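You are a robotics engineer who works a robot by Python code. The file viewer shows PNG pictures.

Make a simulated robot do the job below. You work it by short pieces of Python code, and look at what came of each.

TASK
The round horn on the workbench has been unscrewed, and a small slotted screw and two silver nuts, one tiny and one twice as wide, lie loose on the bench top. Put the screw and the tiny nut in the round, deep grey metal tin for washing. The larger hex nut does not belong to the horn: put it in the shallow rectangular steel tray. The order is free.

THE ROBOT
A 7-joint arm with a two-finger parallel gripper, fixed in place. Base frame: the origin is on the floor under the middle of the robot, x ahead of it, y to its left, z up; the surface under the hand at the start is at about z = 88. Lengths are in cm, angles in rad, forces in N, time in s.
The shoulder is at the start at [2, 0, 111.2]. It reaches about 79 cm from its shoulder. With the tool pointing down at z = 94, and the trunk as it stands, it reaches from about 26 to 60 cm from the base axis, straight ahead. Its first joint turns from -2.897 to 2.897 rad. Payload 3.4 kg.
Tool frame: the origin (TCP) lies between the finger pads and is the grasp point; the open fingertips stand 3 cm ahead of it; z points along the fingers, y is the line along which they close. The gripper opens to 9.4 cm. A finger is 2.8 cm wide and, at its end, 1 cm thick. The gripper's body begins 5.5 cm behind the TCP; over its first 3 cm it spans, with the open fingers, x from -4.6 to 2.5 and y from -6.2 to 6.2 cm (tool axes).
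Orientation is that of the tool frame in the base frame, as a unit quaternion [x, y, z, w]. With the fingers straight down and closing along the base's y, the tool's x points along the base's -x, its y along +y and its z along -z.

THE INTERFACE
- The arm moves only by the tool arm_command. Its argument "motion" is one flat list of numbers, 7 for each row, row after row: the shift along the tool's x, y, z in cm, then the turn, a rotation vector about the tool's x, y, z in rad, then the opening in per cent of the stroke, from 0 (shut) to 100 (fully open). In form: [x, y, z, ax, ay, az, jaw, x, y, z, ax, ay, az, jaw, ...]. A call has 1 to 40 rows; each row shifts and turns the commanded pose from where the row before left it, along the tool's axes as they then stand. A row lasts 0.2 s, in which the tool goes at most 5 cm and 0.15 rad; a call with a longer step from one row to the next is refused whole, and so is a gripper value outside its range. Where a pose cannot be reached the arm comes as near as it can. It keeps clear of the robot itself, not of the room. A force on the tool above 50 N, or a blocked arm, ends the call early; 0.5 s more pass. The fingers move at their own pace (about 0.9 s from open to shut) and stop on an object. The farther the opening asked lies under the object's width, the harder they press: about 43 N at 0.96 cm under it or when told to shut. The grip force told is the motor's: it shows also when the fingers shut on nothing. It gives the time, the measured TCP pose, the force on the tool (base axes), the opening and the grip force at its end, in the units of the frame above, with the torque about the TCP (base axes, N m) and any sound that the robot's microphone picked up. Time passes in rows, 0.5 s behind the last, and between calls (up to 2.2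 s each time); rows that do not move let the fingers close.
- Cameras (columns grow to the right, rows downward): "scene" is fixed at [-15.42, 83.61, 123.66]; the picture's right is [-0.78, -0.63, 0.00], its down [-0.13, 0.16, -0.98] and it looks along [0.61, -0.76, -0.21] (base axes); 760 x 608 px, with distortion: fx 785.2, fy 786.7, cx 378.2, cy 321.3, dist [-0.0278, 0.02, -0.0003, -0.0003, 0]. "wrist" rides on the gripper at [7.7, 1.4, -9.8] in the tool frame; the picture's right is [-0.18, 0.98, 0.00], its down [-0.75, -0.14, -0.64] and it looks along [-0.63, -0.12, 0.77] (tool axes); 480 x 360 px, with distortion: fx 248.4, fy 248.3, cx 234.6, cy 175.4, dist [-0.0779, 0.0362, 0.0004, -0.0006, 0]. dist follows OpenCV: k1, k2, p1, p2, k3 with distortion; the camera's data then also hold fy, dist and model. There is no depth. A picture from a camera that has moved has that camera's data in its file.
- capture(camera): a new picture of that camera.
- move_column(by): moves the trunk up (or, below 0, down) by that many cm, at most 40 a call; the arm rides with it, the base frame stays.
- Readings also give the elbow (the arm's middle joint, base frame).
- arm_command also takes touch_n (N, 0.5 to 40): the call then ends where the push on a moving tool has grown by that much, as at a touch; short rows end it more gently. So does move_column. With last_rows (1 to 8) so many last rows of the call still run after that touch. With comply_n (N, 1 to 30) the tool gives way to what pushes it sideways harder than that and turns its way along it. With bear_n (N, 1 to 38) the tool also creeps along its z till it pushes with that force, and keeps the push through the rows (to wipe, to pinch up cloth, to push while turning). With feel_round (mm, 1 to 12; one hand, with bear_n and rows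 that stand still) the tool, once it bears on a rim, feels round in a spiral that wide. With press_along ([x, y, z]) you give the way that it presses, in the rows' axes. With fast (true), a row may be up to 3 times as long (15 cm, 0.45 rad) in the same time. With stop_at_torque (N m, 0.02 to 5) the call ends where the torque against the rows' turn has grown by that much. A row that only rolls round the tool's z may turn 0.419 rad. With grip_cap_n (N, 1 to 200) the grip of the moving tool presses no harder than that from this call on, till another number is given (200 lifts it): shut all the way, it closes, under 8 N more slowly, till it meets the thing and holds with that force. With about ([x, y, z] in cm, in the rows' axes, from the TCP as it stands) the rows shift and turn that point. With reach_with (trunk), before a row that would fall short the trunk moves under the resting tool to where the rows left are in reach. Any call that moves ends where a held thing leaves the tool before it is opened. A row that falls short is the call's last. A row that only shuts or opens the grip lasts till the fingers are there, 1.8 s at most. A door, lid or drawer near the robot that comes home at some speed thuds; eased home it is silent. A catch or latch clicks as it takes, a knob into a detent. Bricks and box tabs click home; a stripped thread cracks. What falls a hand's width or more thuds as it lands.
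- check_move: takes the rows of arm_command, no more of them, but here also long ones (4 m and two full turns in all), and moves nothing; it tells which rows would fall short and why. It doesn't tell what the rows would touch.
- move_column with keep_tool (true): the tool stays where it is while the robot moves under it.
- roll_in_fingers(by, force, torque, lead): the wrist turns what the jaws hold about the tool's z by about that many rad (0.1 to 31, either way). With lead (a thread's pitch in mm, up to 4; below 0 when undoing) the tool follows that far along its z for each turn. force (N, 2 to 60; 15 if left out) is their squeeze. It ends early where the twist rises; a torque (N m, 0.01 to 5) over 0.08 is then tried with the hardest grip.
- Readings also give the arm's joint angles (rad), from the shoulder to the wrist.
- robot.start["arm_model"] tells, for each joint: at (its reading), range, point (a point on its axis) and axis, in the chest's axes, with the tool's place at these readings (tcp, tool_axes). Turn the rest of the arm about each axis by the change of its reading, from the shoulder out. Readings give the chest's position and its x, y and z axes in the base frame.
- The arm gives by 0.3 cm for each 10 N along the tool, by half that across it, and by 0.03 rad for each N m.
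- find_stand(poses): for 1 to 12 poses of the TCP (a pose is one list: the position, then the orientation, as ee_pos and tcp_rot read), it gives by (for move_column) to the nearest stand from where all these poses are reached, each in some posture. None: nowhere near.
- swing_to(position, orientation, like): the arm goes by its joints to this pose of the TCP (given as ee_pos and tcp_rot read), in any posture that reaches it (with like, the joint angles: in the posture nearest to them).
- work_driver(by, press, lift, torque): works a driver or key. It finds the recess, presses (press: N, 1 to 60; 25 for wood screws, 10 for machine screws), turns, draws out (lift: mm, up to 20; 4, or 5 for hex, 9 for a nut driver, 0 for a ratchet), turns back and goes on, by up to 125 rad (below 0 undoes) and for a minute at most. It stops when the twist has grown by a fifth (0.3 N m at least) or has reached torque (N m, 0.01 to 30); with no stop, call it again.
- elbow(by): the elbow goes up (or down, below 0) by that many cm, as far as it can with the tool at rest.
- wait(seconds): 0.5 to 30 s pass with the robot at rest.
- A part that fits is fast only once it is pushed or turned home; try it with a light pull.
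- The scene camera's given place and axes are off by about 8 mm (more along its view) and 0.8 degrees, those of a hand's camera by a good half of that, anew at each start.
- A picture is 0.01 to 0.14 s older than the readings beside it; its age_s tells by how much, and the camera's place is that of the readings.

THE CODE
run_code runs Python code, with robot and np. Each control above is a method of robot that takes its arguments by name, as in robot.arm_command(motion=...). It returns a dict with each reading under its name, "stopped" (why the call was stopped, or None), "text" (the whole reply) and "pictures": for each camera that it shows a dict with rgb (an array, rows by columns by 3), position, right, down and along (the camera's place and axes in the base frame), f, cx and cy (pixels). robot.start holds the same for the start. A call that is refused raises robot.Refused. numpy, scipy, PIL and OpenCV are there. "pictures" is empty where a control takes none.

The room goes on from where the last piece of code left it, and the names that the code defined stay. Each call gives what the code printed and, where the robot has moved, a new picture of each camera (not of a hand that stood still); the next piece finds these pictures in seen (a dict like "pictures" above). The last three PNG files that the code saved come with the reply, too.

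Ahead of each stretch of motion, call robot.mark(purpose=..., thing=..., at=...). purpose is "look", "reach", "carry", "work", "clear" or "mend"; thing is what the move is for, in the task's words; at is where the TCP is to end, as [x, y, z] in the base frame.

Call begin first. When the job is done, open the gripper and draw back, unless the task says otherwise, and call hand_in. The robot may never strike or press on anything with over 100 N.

Request:
begin()

```text
The code runs in /workdir/runs/start0.
clock: 0.0
ee_pos: [31.98, 29.1, 117.23]
tcp_rot: [0.0, 1.0, -0.001, -0.001]
contact_force: [0.5, -0.8, 0.4]
wrist_torque: [-0.01, 0.02, 0.02]
opening: 9.39
grasp_force: 0.0
joint angles: [-0.752, 0.398, 0.051, 1.372, 0.096, 1.37, 0.705]
elbow: [13.47, 10.69, 139.67]
trunk travel left (down, up): [-23.2, 15.4]
chest position: [0.08, 0.17, 111.11]
chest axes: [[1.0, 0.0, -0.0011], [0.0, 1.0, -0.0016], [0.0011, 0.0016, 1.0]]
at 0 s; pictures: scene, wrist
```

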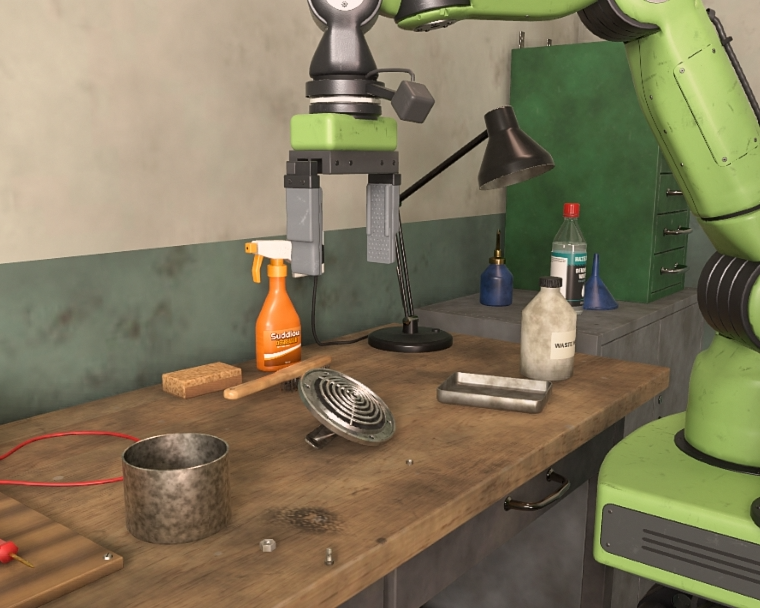

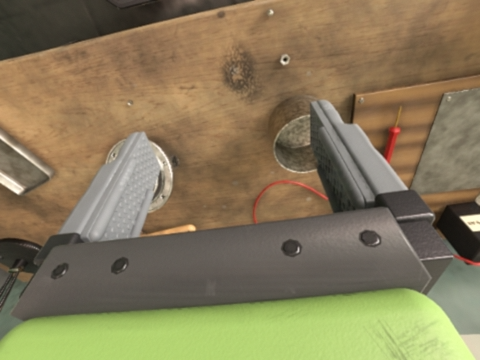

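```python
import cv2, json
from PIL import Image
from scipy.spatial.transform import Rotation as Rot
S=robot.start
print(S.keys())
for k,v in S['pictures'].items():
    print(k,{a:b for a,b in v.items() if a!='rgb'})
print(S['arm_model'])
def crop(p,x0,y0,x1,y1,s,name):
    im=Image.fromarray(p['rgb'][y0:y1,x0:x1]).resize(((x1-x0)*s,(y1-y0)*s),Image.BICUBIC); im.save(name)
sc=S['pictures']['scene']; wr=S['pictures']['wrist']
crop(sc,230,430,450,590,5,'a.png')
crop(wr,0,0,480,360,3,'b.png')
crop(sc,0,300,760,608,2,'c.png')
```

```text
dict_keys(['stopped', 'text', 'clock', 'ee_pos', 'tcp_rot', 'contact_force', 'wrist_torque', 'opening', 'grasp_force', 'joint angles', 'elbow', 'trunk travel left (down, up)', 'chest position', 'chest axes', 'pictures', 'arm_model'])
scene {'position': array([-15.42,  83.61, 123.66]), 'right': array([-0.7805, -0.6252,  0.    ]), 'down': array([-0.1308,  0.1633, -0.9779]), 'along': array([ 0.6114, -0.7632, -0.2092]), 'f': 785.2, 'cx': 378.2, 'cy': 321.3, 'fy': 786.7, 'dist': array([-0.0278,  0.02  , -0.0003, -0.0003,  0.    ]), 'model': 'radial', 'age_s': 0.05}
wrist {'position': array([ 24.14,  30.41, 126.94]), 'right': array([1.839e-01, 9.829e-01, 7.000e-04]), 'down': array([ 0.7538, -0.1415,  0.6417]), 'along': array([ 0.6309, -0.1175, -0.767 ]), 'f': 248.4, 'cx': 234.6, 'cy': 175.4, 'fy': 248.3, 'dist': array([-0.0779,  0.0362,  0.0004, -0.0006,  0.    ]), 'model': 'radial', 'age_s': 0.025}
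{'at': [-0.75206, 0.39881, 0.05061, 1.37235, 0.09599, 1.36956, 0.70459], 'range': [[-2.86234, 2.86234], [-1.46608, 2.05949], [-2.56563, 2.56563], [0.03491, 2.56563], [-1.46608, 1.46608], [-2.00713, 2.00713], [-3.00197, 3.00197]], 'point': [[1.9, -0.16, -15.35], [1.88, -0.18, 0.08], [4.61, 2.36, 8.98], [13.17, 10.6, 28.44], [26.32, 24.11, 28.17], [31.68, 28.67, 26.75], [31.68, 28.68, 19.75]], 'axis': [[0.0011, 0.0016, -1.0], [-0.6831, 0.7303, 0.0005], [0.2826, 0.2637, 0.9223], [-0.7164, 0.6974, 0.02], [-0.1513, -0.1272, -0.9803], [-0.6477, 0.7619, 0.0011], [0.0011, 0.0024, -1.0]], 'slides': [False, False, False, False, False, False, False], 'tcp': [31.7, 28.72, 6.25], 'tool_axes': [[-1.0, 0.0, -0.0011], [0.0, 1.0, 0.0024], [0.0011, 0.0024, -1.0]]}
at 0 s; pictures: a.png, b.png, c.png
```

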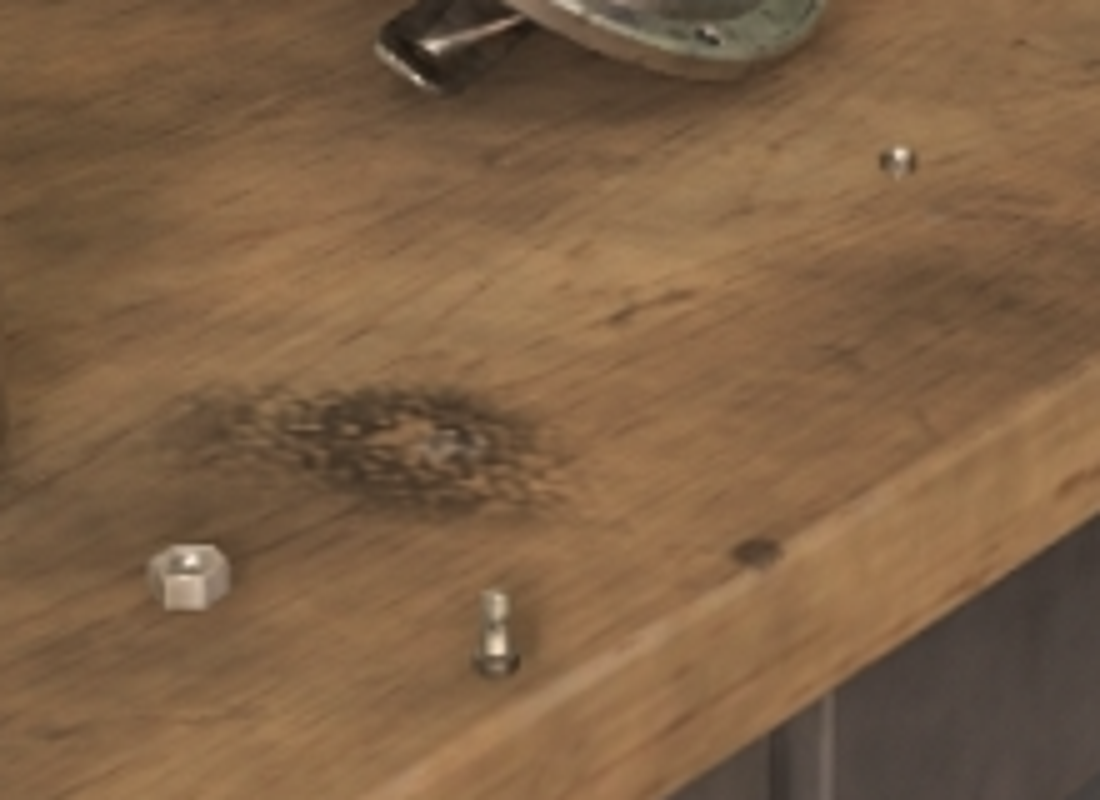

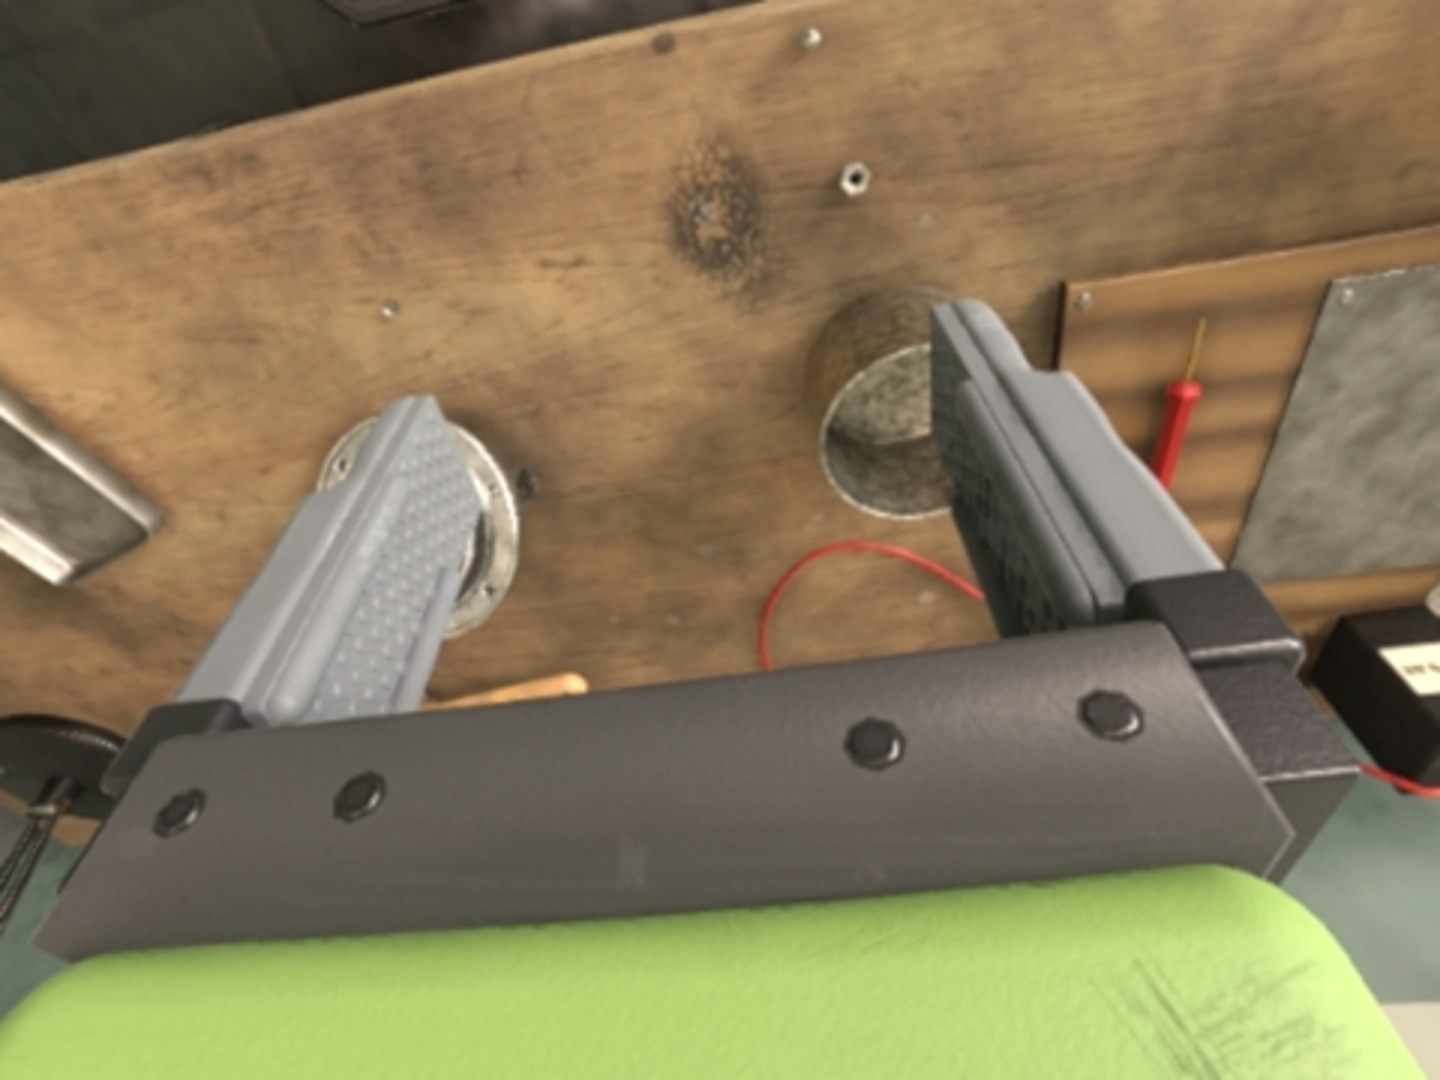

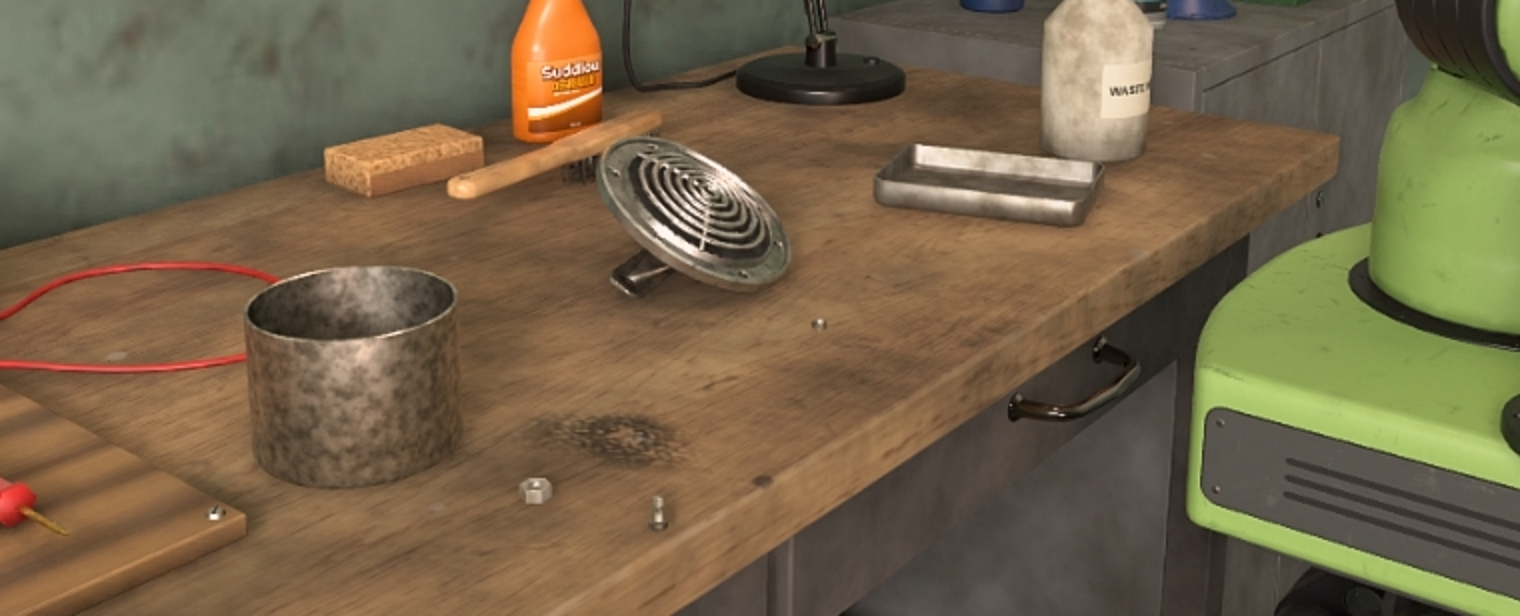

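```python
def ray(p,u,v):
    K=np.array([[p['f'],0,p['cx']],[0,p['fy'],p['cy']],[0,0,1]])
    x,y=cv2.undistortPointsIter(np.array([[[u,v]]],float),K,np.array(p['dist']),None,None,(3,50,1e-9))[0,0]
    d=x*p['right']+y*p['down']+p['along']
    return np.array(p['position']),d/np.linalg.norm(d)
def onz(p,u,v,z):
    o,d=ray(p,u,v); return o+d*(z-o[2])/d[2]
def proj(p,P):
    P=np.atleast_2d(np.array(P,float))-p['position']
    C=np.stack([P@p['right'],P@p['down'],P@p['along']],1)
    K=np.array([[p['f'],0,p['cx']],[0,p['fy'],p['cy']],[0,0,1]])
    return cv2.projectPoints(C,np.zeros(3),np.zeros(3),K,np.array(p['dist']))[0][:,0]
def tri(*obs):
    A=np.zeros((3,3));b=np.zeros(3);rs=[]
    for p,u,v in obs:
        o,d=ray(p,u,v);M=np.eye(3)-np.outer(d,d);A+=M;b+=M@o;rs.append((o,M))
    X=np.linalg.solve(A,b)
    return X,[np.linalg.norm(M@(X-o)) for o,M in rs]
np.set_printoptions(precision=3,suppress=True)
def c5(x,y): return (230+(x+.5)/5-.5,430+(y+.5)/5-.5)
def w3(x,y): return ((x+.5)/3-.5,(y+.5)/3-.5)
def c2(x,y): return ((x+.5)/2-.5,300+(y+.5)/2-.5)
pts={'big':(c5(189,577),w3(854,179)),'tiny':(c5(898,161),w3(390,309)),'screw':(c5(496,640),w3(811,37)),'spot':(c5(757,552),w3(663,43)),'knot':(c5(440,445),w3(707,214)),'bscrew':(c2(216,513),w3(1085,300)),'mark':(c5(630,314),w3(550,262))}
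for k,(a,b) in pts.items():
    print(k,tri((sc,*a),(wr,*b)),onz(sc,*a,88),onz(wr,*b,88))
crop(wr,250,0,310,80,12,'a.png')
crop(sc,250,525,350,575,12,'b.png')
crop(sc,420,355,570,425,8,'c.png')
```

```text
big (array([35.9  , 36.196, 86.862]), [np.float64(0.24757949798895998), np.float64(0.24757949798895076)]) [34.595 37.71  88.   ] [35.365 35.88  88.   ]
tiny (array([38.326,  9.634, 86.379]), [np.float64(0.46615510079610456), np.float64(0.4661551007961019)]) [36.315 13.159 88.   ] [37.41  10.183 88.   ]
screw (array([29.23 , 34.673, 87.21 ]), [np.float64(0.31027339593548886), np.float64(0.3102733959354919)]) [28.558 35.853 88.   ] [28.885 34.4   88.   ]
spot (array([28.345, 27.954, 86.558]), [np.float64(0.36436127387058065), np.float64(0.3643612738705813)]) [26.938 30.31  88.   ] [27.915 27.829 88.   ]
knot (array([36.446, 28.482, 86.501]), [np.float64(0.29913789703668275), np.float64(0.2991378970366921)]) [34.656 30.793 88.   ] [35.749 28.384 88.   ]
bscrew (array([44.07 , 48.301, 87.994]), [np.float64(0.16413868180173594), np.float64(0.16413868180173716)]) [44.319 48.301 88.   ] [43.914 48.171 88.   ]
mark (array([38.006, 19.682, 85.868]), [np.float64(0.8499965729549996), np.float64(0.8499965729550115)]) [35.713 23.674 88.   ] [36.635 19.759 88.   ]
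at 0 s; pictures: a.png, b.png, c.png
```

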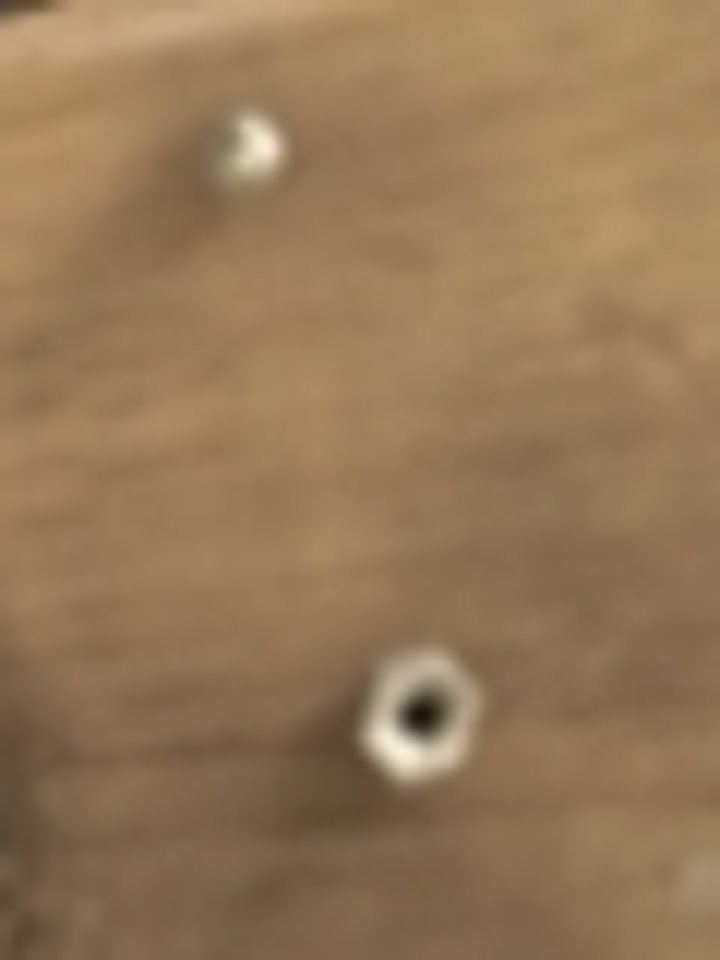

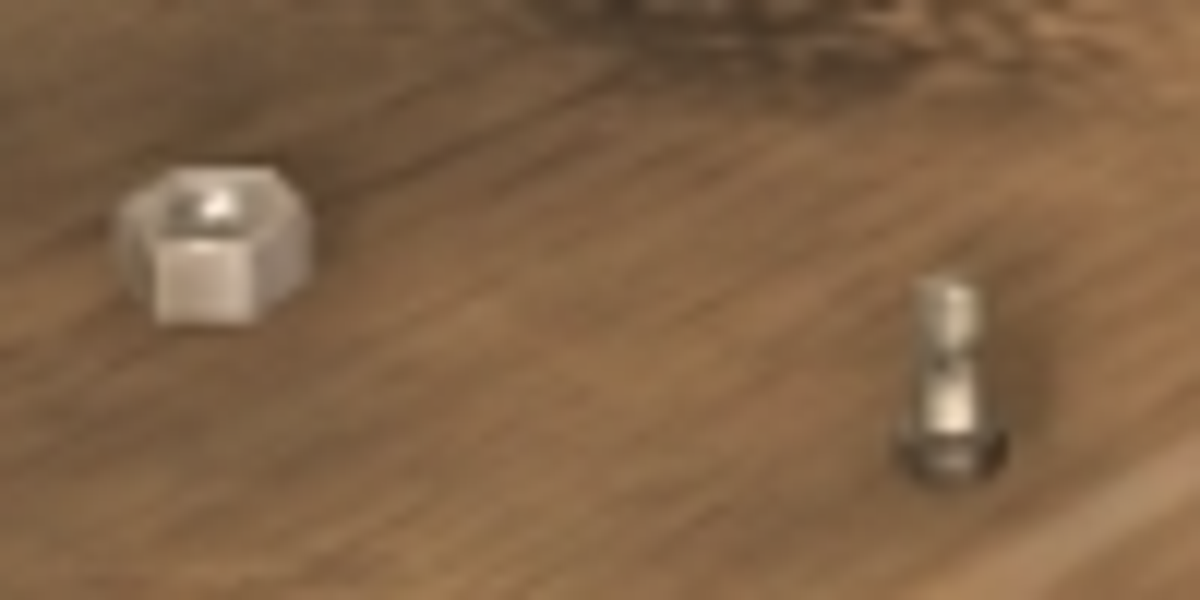

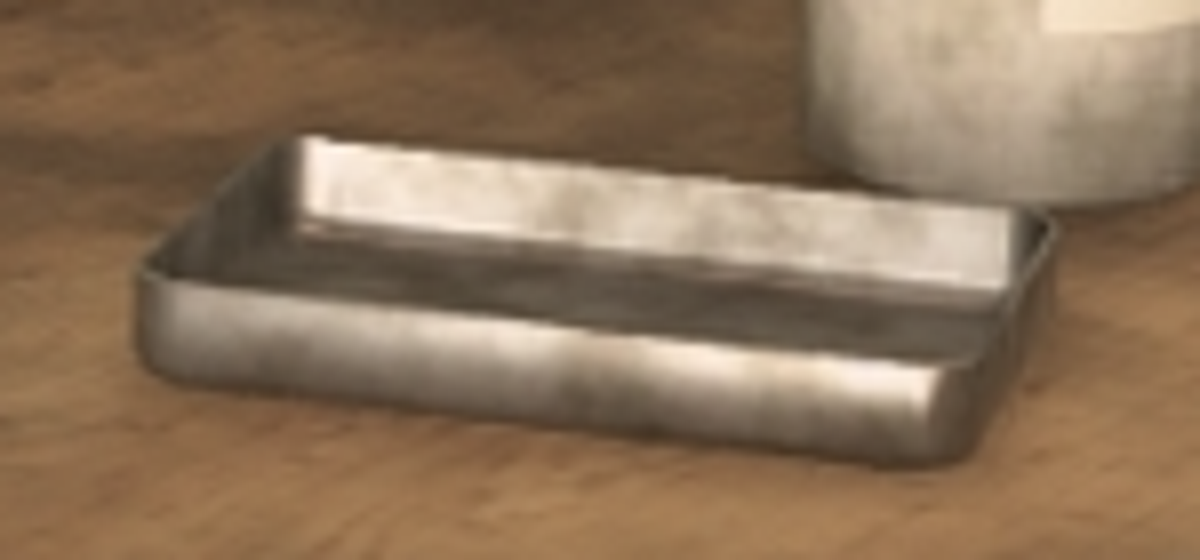

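```python
zt=86.6
def c8(x,y): return (420+(x+.5)/8-.5,355+(y+.5)/8-.5)
for q in [(135,272),(295,135),(1065,212),(965,372)]: print('tray rim',onz(sc,*c8(*q),zt+2))
for q in [(145,378),(960,468)]: print('tray base',onz(sc,*c8(*q),zt))
for q in [(160,525),(60,587)]: print('tray w',onz(wr,*w3(*q),zt+2))
for q in [(248,450),(355,487),(462,437)]: print('tin base',onz(sc,*c2(*q),zt))
for h in (7,7.5,8):
  print(h)
  for q in [(244,315),(350,340),(458,293),(355,266)]: print('tin rim',onz(sc,*c2(*q),zt+h))
  for q in [(822,440),(900,518),(925,346),(850,383)]: print('tin rim w',onz(wr,*w3(*q),zt+h))
crop(sc,270,130,420,290,7,'a.png')
crop(wr,60,110,200,250,7,'b.png')
crop(wr,290,85,430,225,7,'c.png')
```

```text
tray rim [ 49.503 -11.642  88.6  ]
tray rim [ 52.393 -21.627  88.6  ]
tray rim [ 37.449 -26.399  88.6  ]
tray rim [ 34.22  -15.916  88.6  ]
tray base [ 49.135 -11.499  86.6  ]
tray base [ 34.467 -16.389  86.6  ]
tray w [ 48.532 -12.372  88.6  ]
tray w [ 52.492 -23.97   88.6  ]
tin base [51.096 42.217 86.6  ]
tin base [43.645 41.195 86.6  ]
tin base [43.713 34.337 86.6  ]
7
tin rim [51.592 41.549 93.6  ]
tin rim [44.769 40.157 93.6  ]
tin rim [45.507 32.681 93.6  ]
tin rim [53.065 33.547 93.6  ]
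tin rim w [46.757 32.557 93.6  ]
tin rim w [52.969 36.572 93.6  ]
tin rim w [42.18  38.025 93.6  ]
tin rim w [43.583 34.253 93.6  ]
7.5
tin rim [50.478 42.249 94.1  ]
tin rim [43.768 40.879 94.1  ]
tin rim [44.494 33.528 94.1  ]
tin rim [51.926 34.38  94.1  ]
tin rim w [46.418 32.524 94.1  ]
tin rim w [52.536 36.48  94.1  ]
tin rim w [41.909 37.911 94.1  ]
tin rim w [43.291 34.196 94.1  ]
8
tin rim [49.363 42.949 94.6  ]
tin rim [42.766 41.602 94.6  ]
tin rim [43.48  34.375 94.6  ]
tin rim [50.787 35.213 94.6  ]
tin rim w [46.079 32.492 94.6  ]
tin rim w [52.104 36.387 94.6  ]
tin rim w [41.639 37.797 94.6  ]
tin rim w [43.    34.138 94.6  ]
at 0 s; pictures: a.png, b.png, c.png
```

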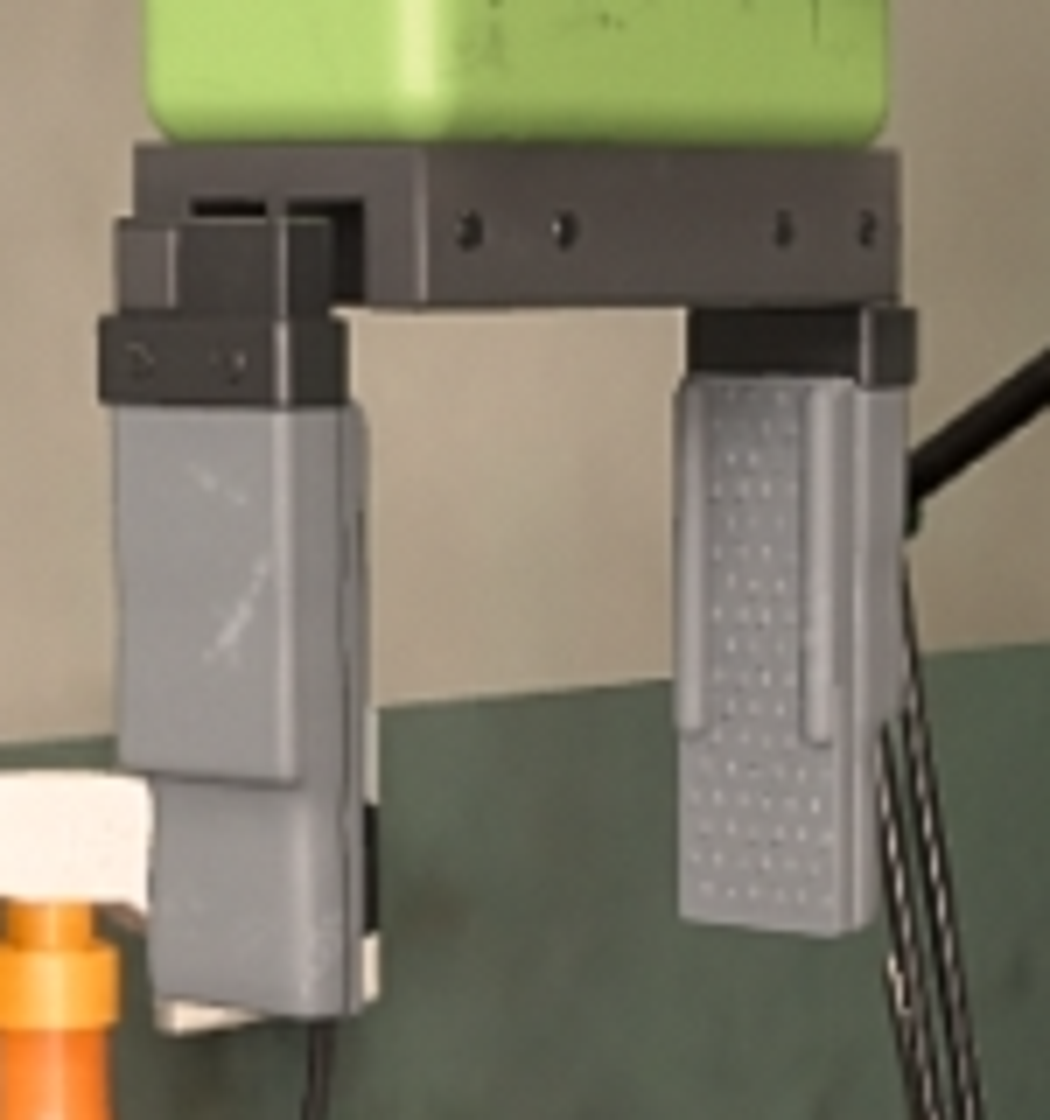

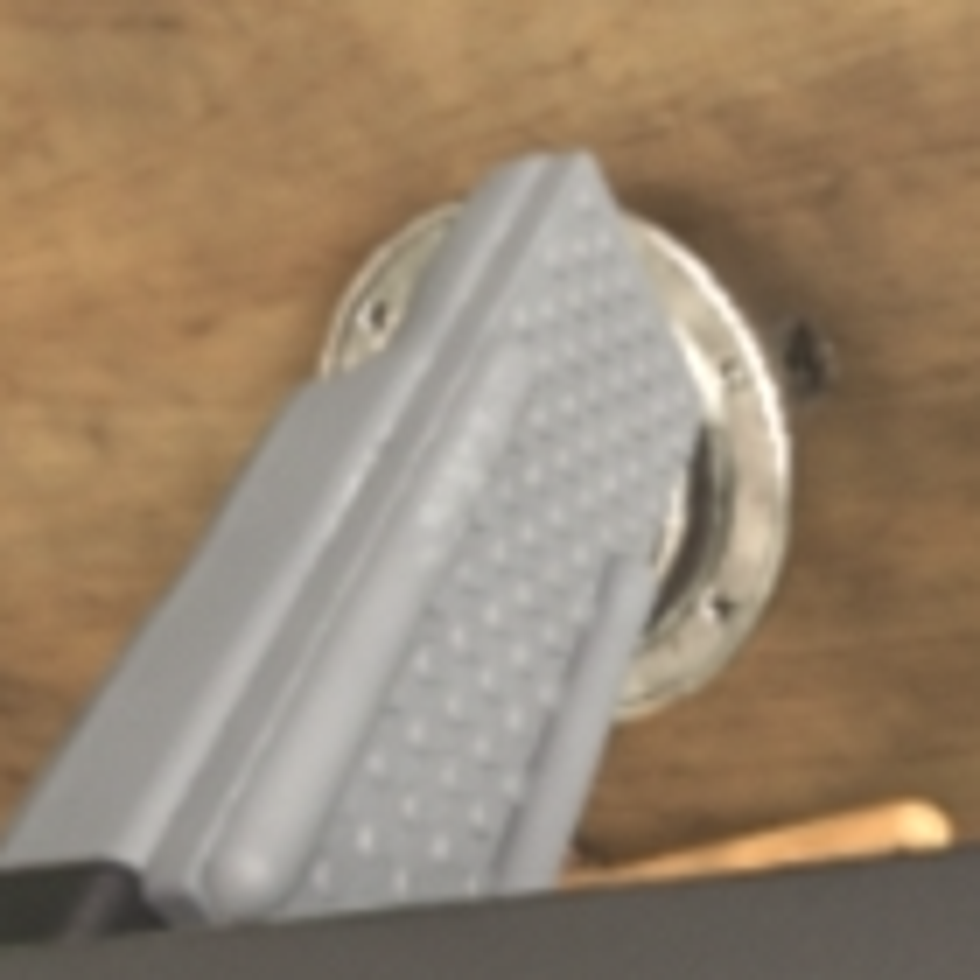

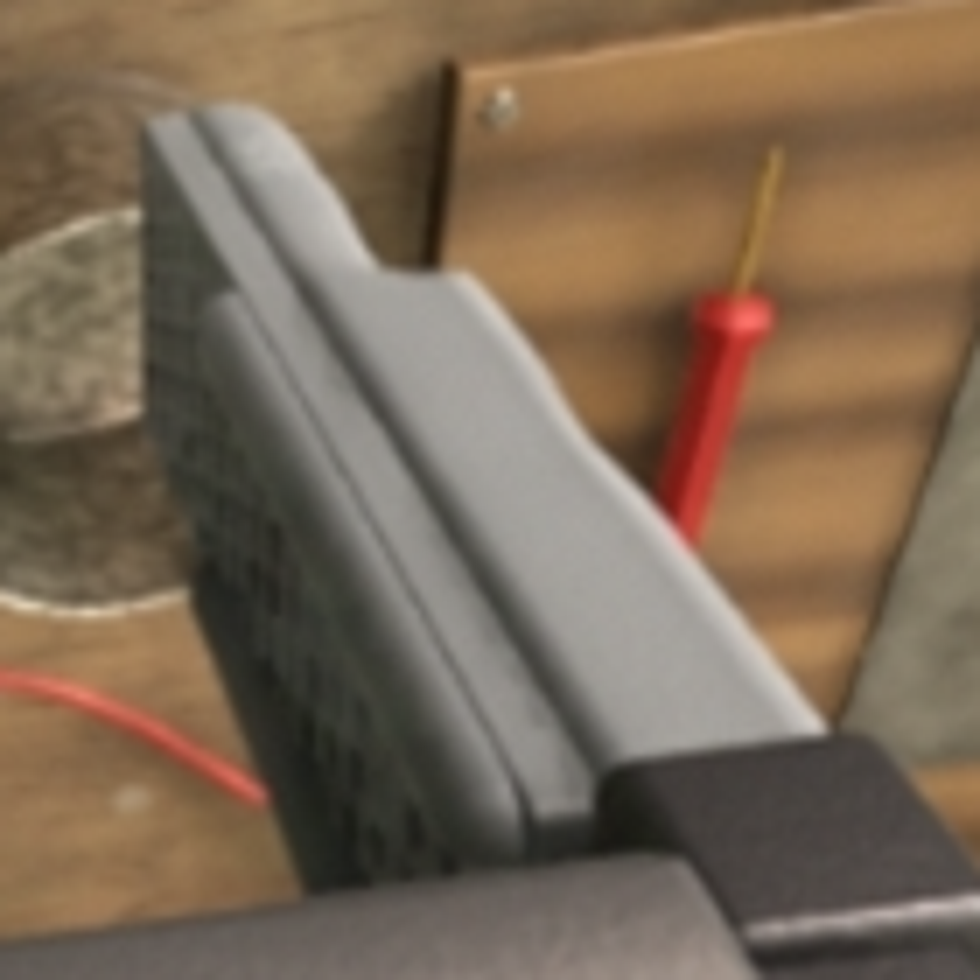

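```python
def pose(r): return np.array(r['ee_pos'],float),Rot.from_quat(r['tcp_rot'])
p0,R0=pose(S)
for sx in(1,-1):
  for sy in(1,-1):
    P=p0+R0.apply([1.4*sx,4.7*sy,3])
    a=proj(wr,P)[0]; b=proj(sc,P)[0]
    off=(290,85) if sy>0 else (60,110)
    print(sx,sy,(a-off+.5)*7-.5,(b-(270,130)+.5)*7-.5)
print(R0.inv().apply(wr['position']-p0),[R0.inv().apply(wr[k]) for k in('right','down','along')])
RD=Rot.from_quat([0,1,0,0])
def Ry(deg): return Rot.from_euler('z',deg,degrees=True)*RD
for P,y in [([35.7,36.1,90],-20),([43,-19,91],-20),([38,10,90],0),([47.3,37.5,93],0),([47.3,37.5,102],0),([29.2,34.6,90],0)]:
    print(P,robot.find_stand(poses=[list(P)+list(Ry(y).as_quat())])['text'])
```

```text
1 1 [189.995 152.014] [376.893 944.152]
1 -1 [662.465 170.506] [842.399 868.438]
-1 1 [183.93  445.174] [214.376 925.514]
-1 -1 [776.061 424.724] [684.598 853.174]
[ 7.859  1.291 -9.697] [array([-0.184,  0.983, -0.003]), array([-0.753, -0.143, -0.643]), array([-0.632, -0.116,  0.766])]
[35.7, 36.1, 90] by: 0.0
[43, -19, 91] by: 0.0
[38, 10, 90] by: 0.0
[47.3, 37.5, 93] by: None
[47.3, 37.5, 102] by: None
[29.2, 34.6, 90] by: 0.0
at 0 s; pictures: scene, wrist
```

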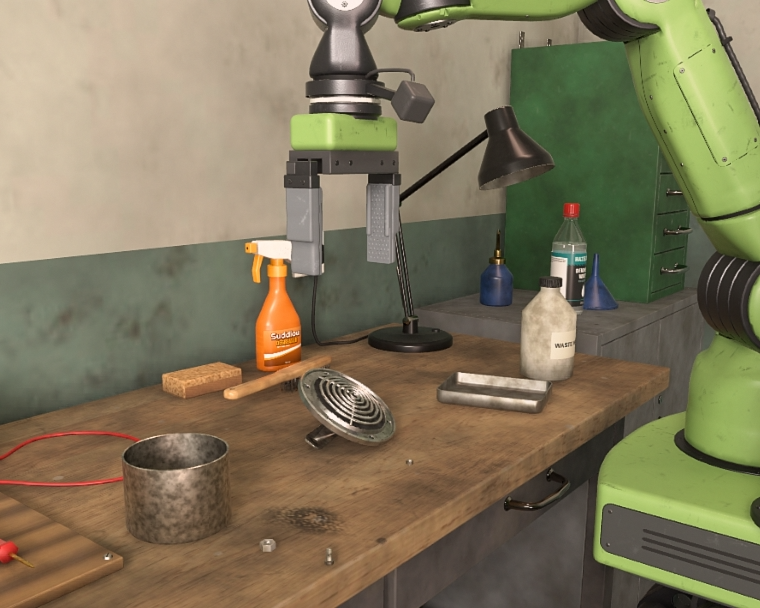

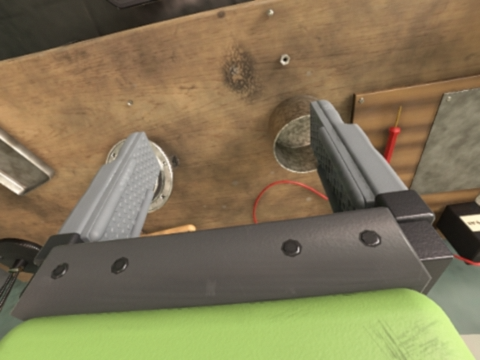

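```python
from scipy.spatial.transform import Slerp
def bez(ctrl,n=400):
    c=np.array(ctrl,float);t=np.linspace(0,1,n)[:,None,None];P=np.repeat(c[None],n,0)
    while P.shape[1]>1: P=P[:,:-1]*(1-t)+P[:,1:]*t
    return P[:,0]
def sm(x): x=np.clip(x,0,1); return x*x*(3-2*x)
def plan(path,Ra,Rb,ja,jb,vmax=4.0,rwin=(0,1),jwin=(0,1),nmin=3):
    path=np.array(path,float)
    s=np.r_[0,np.cumsum(np.linalg.norm(np.diff(path,axis=0),axis=1))];L=s[-1]
    sl=Slerp([0,1],Rot.concatenate([Ra,Rb]))
    n=max(nmin,int(np.ceil(1.5*L/vmax)))
    while True:
        u=sm(np.arange(n+1)/n)
        P=np.stack([np.interp(u*L,s,path[:,i]) for i in range(3)],1)
        Rs=sl(np.clip((u-rwin[0])/(rwin[1]-rwin[0]),0,1))
        J=ja+(jb-ja)*np.clip((u-jwin[0])/(jwin[1]-jwin[0]),0,1)
        rows=np.array([np.r_[Rs[i].inv().apply(P[i+1]-P[i]),(Rs[i].inv()*Rs[i+1]).as_rotvec(),J[i+1]] for i in range(n)])
        if np.linalg.norm(rows[:,3:6],axis=1).max()<0.14: break
        n+=1
    return rows
LOG=[S]
def show(r):
    print({k:r.get(k) for k in('stopped','clock','ee_pos','tcp_rot','contact_force','opening','grasp_force','joint angles')})
def go(rows,**kw):
    r=robot.arm_command(motion=[float(x) for x in np.ravel(rows)],**kw);LOG.append(r);print(r['text']);return r
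T=np.array([35.6,36.3,96.0])
rows=plan(bez([p0,[35.6,36.3,106],T]),R0,Ry(-20),100,36,rwin=(0,.9),jwin=(0,.8))
print(len(rows),robot.check_move(motion=[float(x) for x in rows.ravel()])['text'])
robot.mark(purpose='reach',thing='larger hex nut',at=[35.6,36.3,90.7])
r=go(rows); cmd=(T.copy(),Ry(-20))
print(r['pictures'].keys())
```

```text
9 every row is in reach
clock: 3.1
ee_pos: [35.73, 36.19, 96.04]
tcp_rot: [0.172, 0.985, 0.001, -0.002]
contact_force: [0.6, 0.2, 0.2]
wrist_torque: [-0.01, 0.01, 0.03]
opening: 3.32
grasp_force: 0.1
joint angles: [-0.75, 0.864, 0.183, 1.361, 0.222, 0.911, 1.04]
elbow: [20.93, 18.61, 129.44]
joints allow a turn about the tool's z of: [2.618, -5.061]
trunk travel left (down, up): [-23.2, 15.4]
chest position: [0.1, 0.21, 111.11]
chest axes: [[1.0, 0.0, -0.0013], [0.0, 1.0, -0.002], [0.0013, 0.002, 1.0]]
dict_keys([])
at 3 s; pictures: scene, wrist
```

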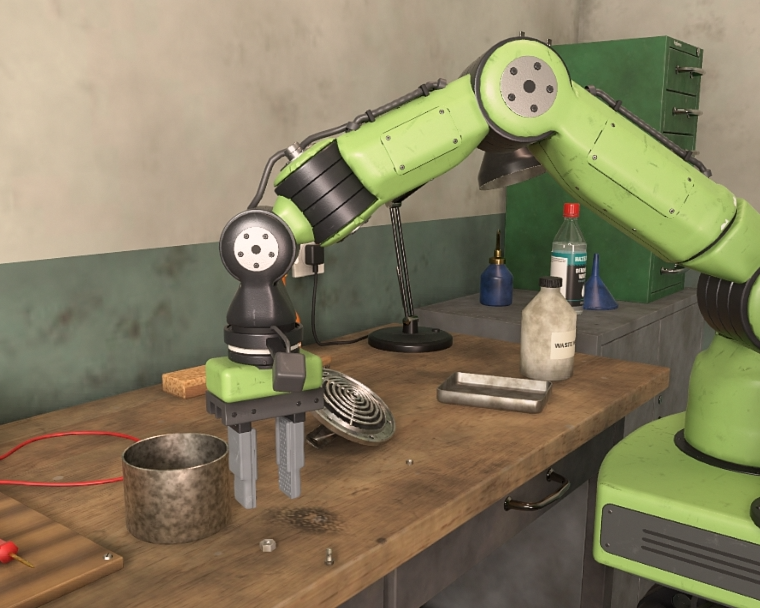

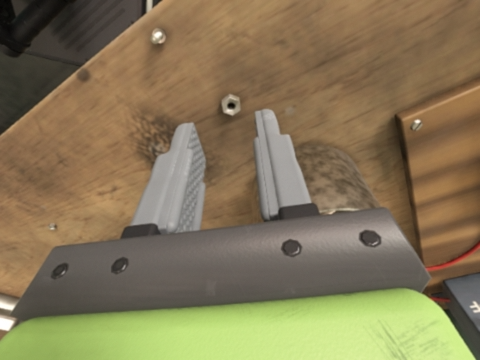

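```python
V=[dict(r=S,sc=sc,wr=wr),dict(r=r,sc=seen['scene'],wr=seen['wrist'])]
w1=seen['wrist'];s1=seen['scene']
p1,R1=pose(r)
print(R1.inv().apply(w1['position']-p1),[R1.inv().apply(w1[k]) for k in('right','down','along')])
crop(w1,140,20,300,180,7,'a.png')
crop(s1,220,460,350,575,9,'b.png')
crop(w1,0,0,480,360,3,'c.png')
```

```text
[ 7.865  1.308 -9.895] [array([-0.185,  0.983, -0.002]), array([-0.752, -0.143, -0.644]), array([-0.633, -0.118,  0.765])]
at 3 s; pictures: a.png, b.png, c.png
```

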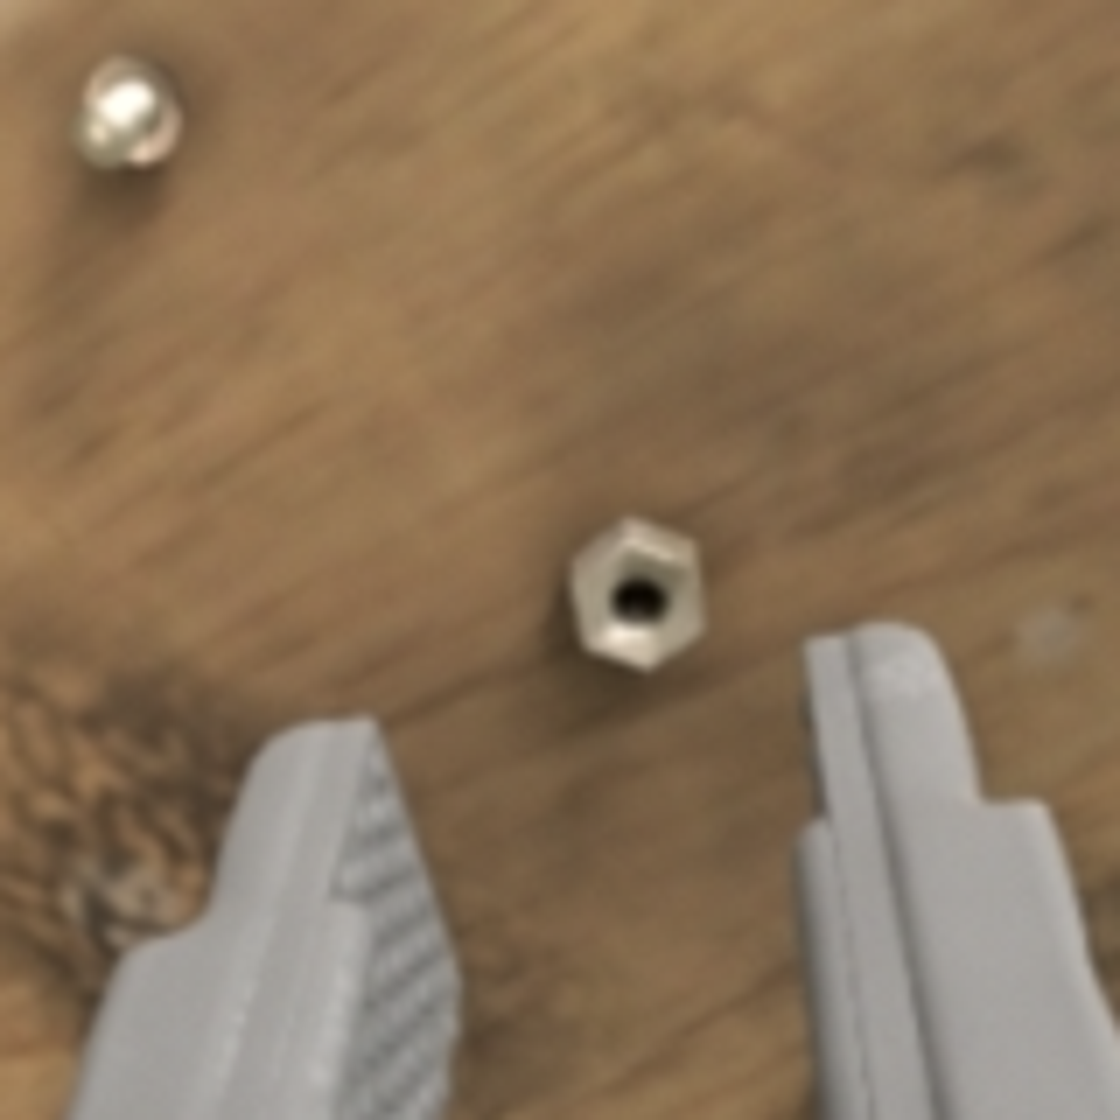

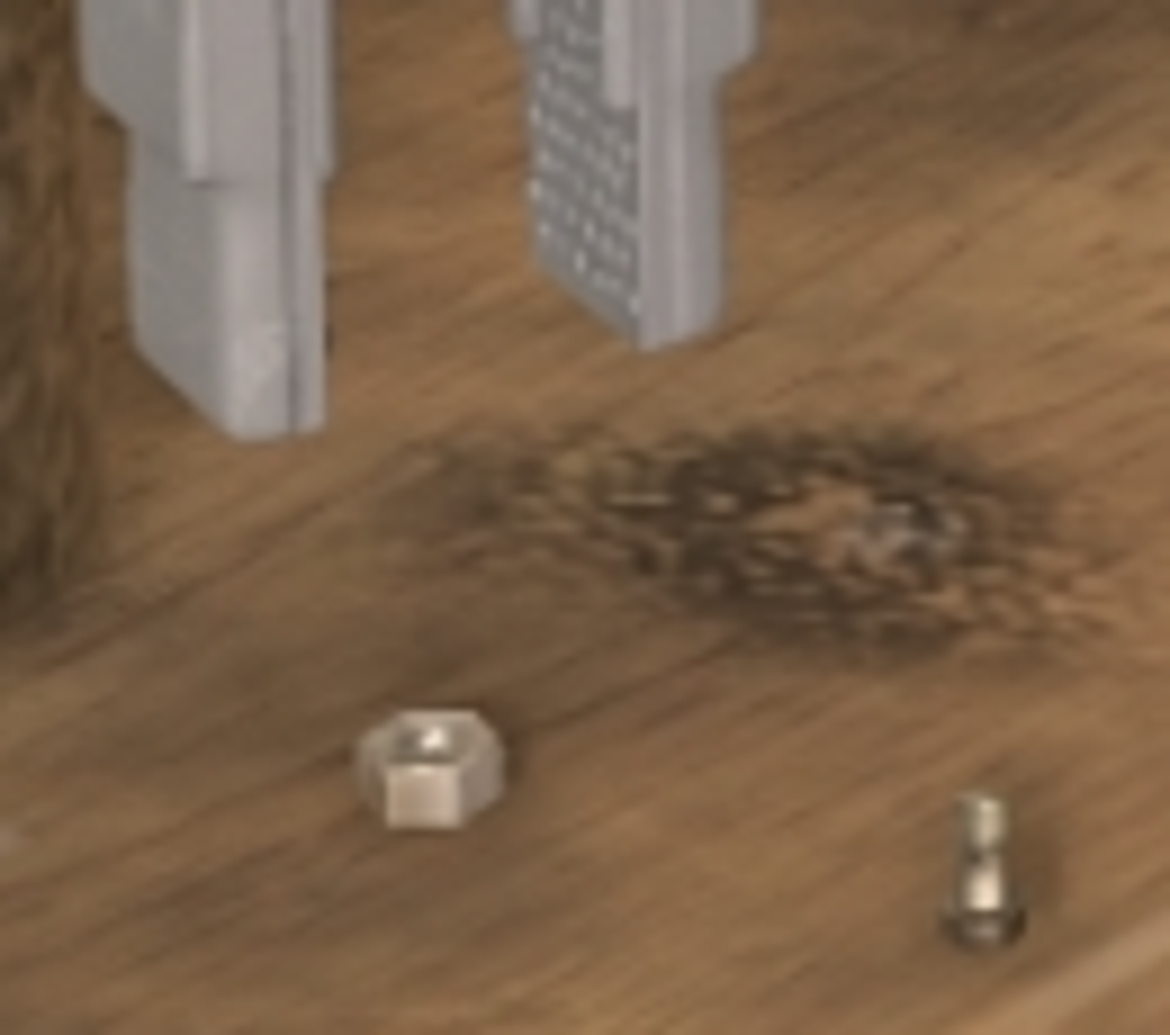

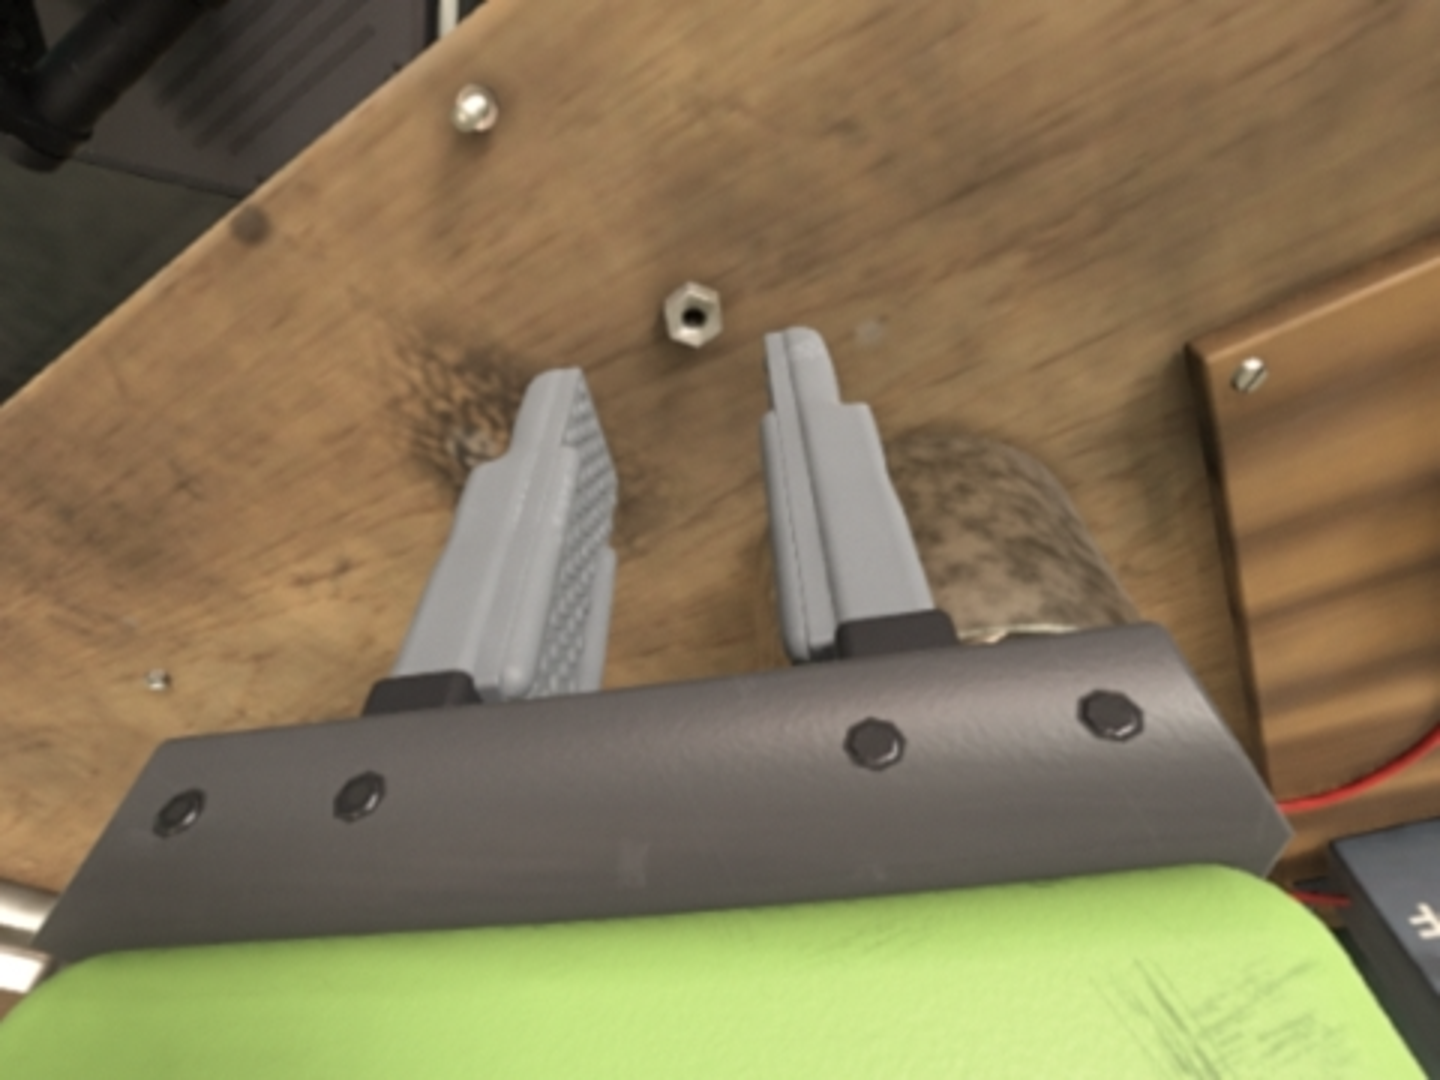

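```python
from scipy.optimize import least_squares
def cr(x0,y0,s): return lambda x,y:(x0+(x+.5)/s-.5,y0+(y+.5)/s-.5)
def camR(p): return Rot.from_matrix(np.stack([p['right'],p['down'],p['along']],1))
Mt=np.array([7.7,1.4,-9.8])
MR=Rot.concatenate([pose(v['r'])[1].inv()*camR(v['wr']) for v in V]).mean()
def toolpose(v):
    Rc=camR(v['wr'])*MR.inv(); pc=v['wr']['position']-Rc.apply(Mt)
    return pc,Rc
for v in V: print(toolpose(v)[0],pose(v['r'])[0],toolpose(v)[1].as_quat())
a=cr(140,20,7);b=cr(220,460,9);f0=cr(270,130,7)
# name:(height over bench or None,[(cam,view,uv)])
PT={'big':(0.65,[('s',0,b(430,739)),('w',0,cr(250,0,12)(421,718)),('w',1,a(637,600))]),
'tiny':(0.18,[('s',0,c5(898,161)),('w',0,w3(390,309)),('w',1,w3(157,681))]),
'screw':(0.2,[('s',0,b(985,918)),('w',0,cr(250,0,12)(247,147)),('w',1,a(128,112))]),
'spot':(0,[('s',0,c5(757,552)),('w',0,w3(663,43)),('w',1,w3(250,225))]),
'knot':(0,[('s',0,b(905,528)),('w',0,w3(707,214)),('w',1,a(120,895))]),
'drop':(0,[('w',0,w3(926,219)),('w',1,a(1050,635))]),
'bscrew':(None,[('s',0,c2(216,513)),('w',0,w3(1085,300)),('w',1,w3(1249,375))])}
FG=[('w',0,1,-1,cr(60,110,7)(585,150)),('w',0,1,1,cr(290,85,7)(143,125)),('w',0,-1,-1,cr(60,110,7)(703,405)),('w',0,-1,1,cr(290,85,7)(143,420)),
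('w',1,1,-1,a(374,716)),('w',1,1,1,a(805,640)),('w',1,-1,-1,a(460,980)),
('s',0,1,-1,f0(838,937)),('s',0,-1,-1,f0(680,918)),('s',0,1,1,f0(362,1010)),
('s',1,1,-1,b(642,352)),('s',1,-1,-1,b(535,263)),('s',1,1,1,b(326,428))]
def mk(p,pos,R):
    q=dict(p);M=R.as_matrix();q.update(position=pos,right=M[:,0],down=M[:,1],along=M[:,2]);return q
def scam(x,p=sc): return mk(p,p['position']+x[0:3],Rot.from_rotvec(x[3:6])*camR(p))
def wcam(x,tp,p): return mk(p,tp[0]+tp[1].apply(Mt+x[6:9]),tp[1]*Rot.from_rotvec(x[9:12])*MR)
ZT=[88,1.5]
def unpack(x):
    n=len(V);tps=[]
    for i,v in enumerate(V):
        p,R=toolpose(v);d=x[15+6*i:21+6*i];tps.append((p+d[:3],Rot.from_rotvec(d[3:])*R))
    P={k:x[15+6*n+3*j:18+6*n+3*j] for j,k in enumerate(PT)}
    return scam(x),[wcam(x,tp,v['wr']) for tp,v in zip(tps,V)],tps,P
def res(x,det=False):
    s,ws,tps,P=unpack(x);e=[x[0:3]/.6,x[3:6]/.01,x[6:9]/.35,x[9:12]/.006,[(x[12]-ZT[0])/ZT[1],(x[13]-1.4)/.05,x[14]/.1]]
    for i in range(len(V)): e+=[x[15+6*i:18+6*i]/.05,x[18+6*i:21+6*i]/.002]
    for k,(h,ob) in PT.items():
        if h is not None: e.append([(P[k][2]-x[12]-h)/.05])
        for c,i,uv in ob:
            d=proj(s if c=='s' else ws[i],P[k])[0]-uv;e.append(d/.5)
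            if det and np.abs(d).max()>.7: print(k,c,i,d)
    for c,i,sx,sy,uv in FG:
        X=tps[i][0]+tps[i][1].apply([sx*x[13],sy*(V[i]['r']['opening']/2+x[14]),3])
        d=proj(s if c=='s' else ws[i],X)[0]-uv;e.append(d/.5)
        if det and np.abs(d).max()>.7: print('f',c,i,sx,sy,d)
    return np.concatenate(e)
def BA():
    global X,SC,WS,TPS,PP
    x=np.r_[np.zeros(12),87.5,1.4,0,np.zeros(6*len(V))]
    for k,(h,ob) in PT.items(): x=np.r_[x,tri(*[(sc if c=='s' else V[i]['wr'],*uv) for c,i,uv in ob])[0]]
    o=least_squares(res,x,loss='soft_l1');X=o.x;res(X,True)
    sd=np.sqrt(np.diag(np.linalg.inv(o.jac.T@o.jac)))
    SC,WS,TPS,PP=unpack(X);print(o.cost,X[:15],'\n',sd[:15]);print(PP);print([t[0] for t in TPS])
BA()
print('nut in tool',TPS[1][1].inv().apply(PP['big']-TPS[1][0]))
C=np.array([onz(WS[1],*a(*q),X[12]+.65) for q in [(577,640),(645,673),(706,625),(570,568),(698,555)]])-PP['big']
print(np.degrees(np.arctan2(C[:,1],C[:,0]))%60,np.linalg.norm(C,axis=1))
```

```text
[ 31.818  29.003 117.124] [ 31.98  29.1  117.23] [ 0.    -1.     0.001  0.001]
[35.542 36.147 96.139] [35.73 36.19 96.04] [-0.172 -0.985 -0.001  0.002]
screw w 0 [-0.844  0.165]
knot s 0 [-0.166  0.874]
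knot w 0 [-0.947 -1.653]
17.210092163663994 [ 0.601 -0.537 -0.072 -0.009 -0.006 -0.005 -0.103  0.361  0.153  0.
 -0.006 -0.002 88.009  1.379  0.101] 
 [0.307 0.267 0.286 0.003 0.004 0.004 0.067 0.05  0.069 0.003 0.004 0.003
 0.096 0.016 0.019]
{'big': array([35.533, 36.246, 88.667]), 'tiny': array([37.736, 10.691, 88.192]), 'screw': array([29.209, 34.645, 88.191]), 'spot': array([28.31 , 28.235, 87.976]), 'knot': array([35.834, 28.67 , 88.053]), 'drop': array([38.395, 39.824, 88.008]), 'bscrew': array([43.637, 47.928, 89.337])}
[array([ 31.864,  29.002, 117.143]), array([35.488, 36.15 , 96.121])]
nut in tool [-0.041  0.099  7.454]
[33.487 34.971 39.752 31.042 38.82 ] [0.775 0.822 0.771 0.786 0.815]
at 3 s; pictures: none, as the robot has not moved
```

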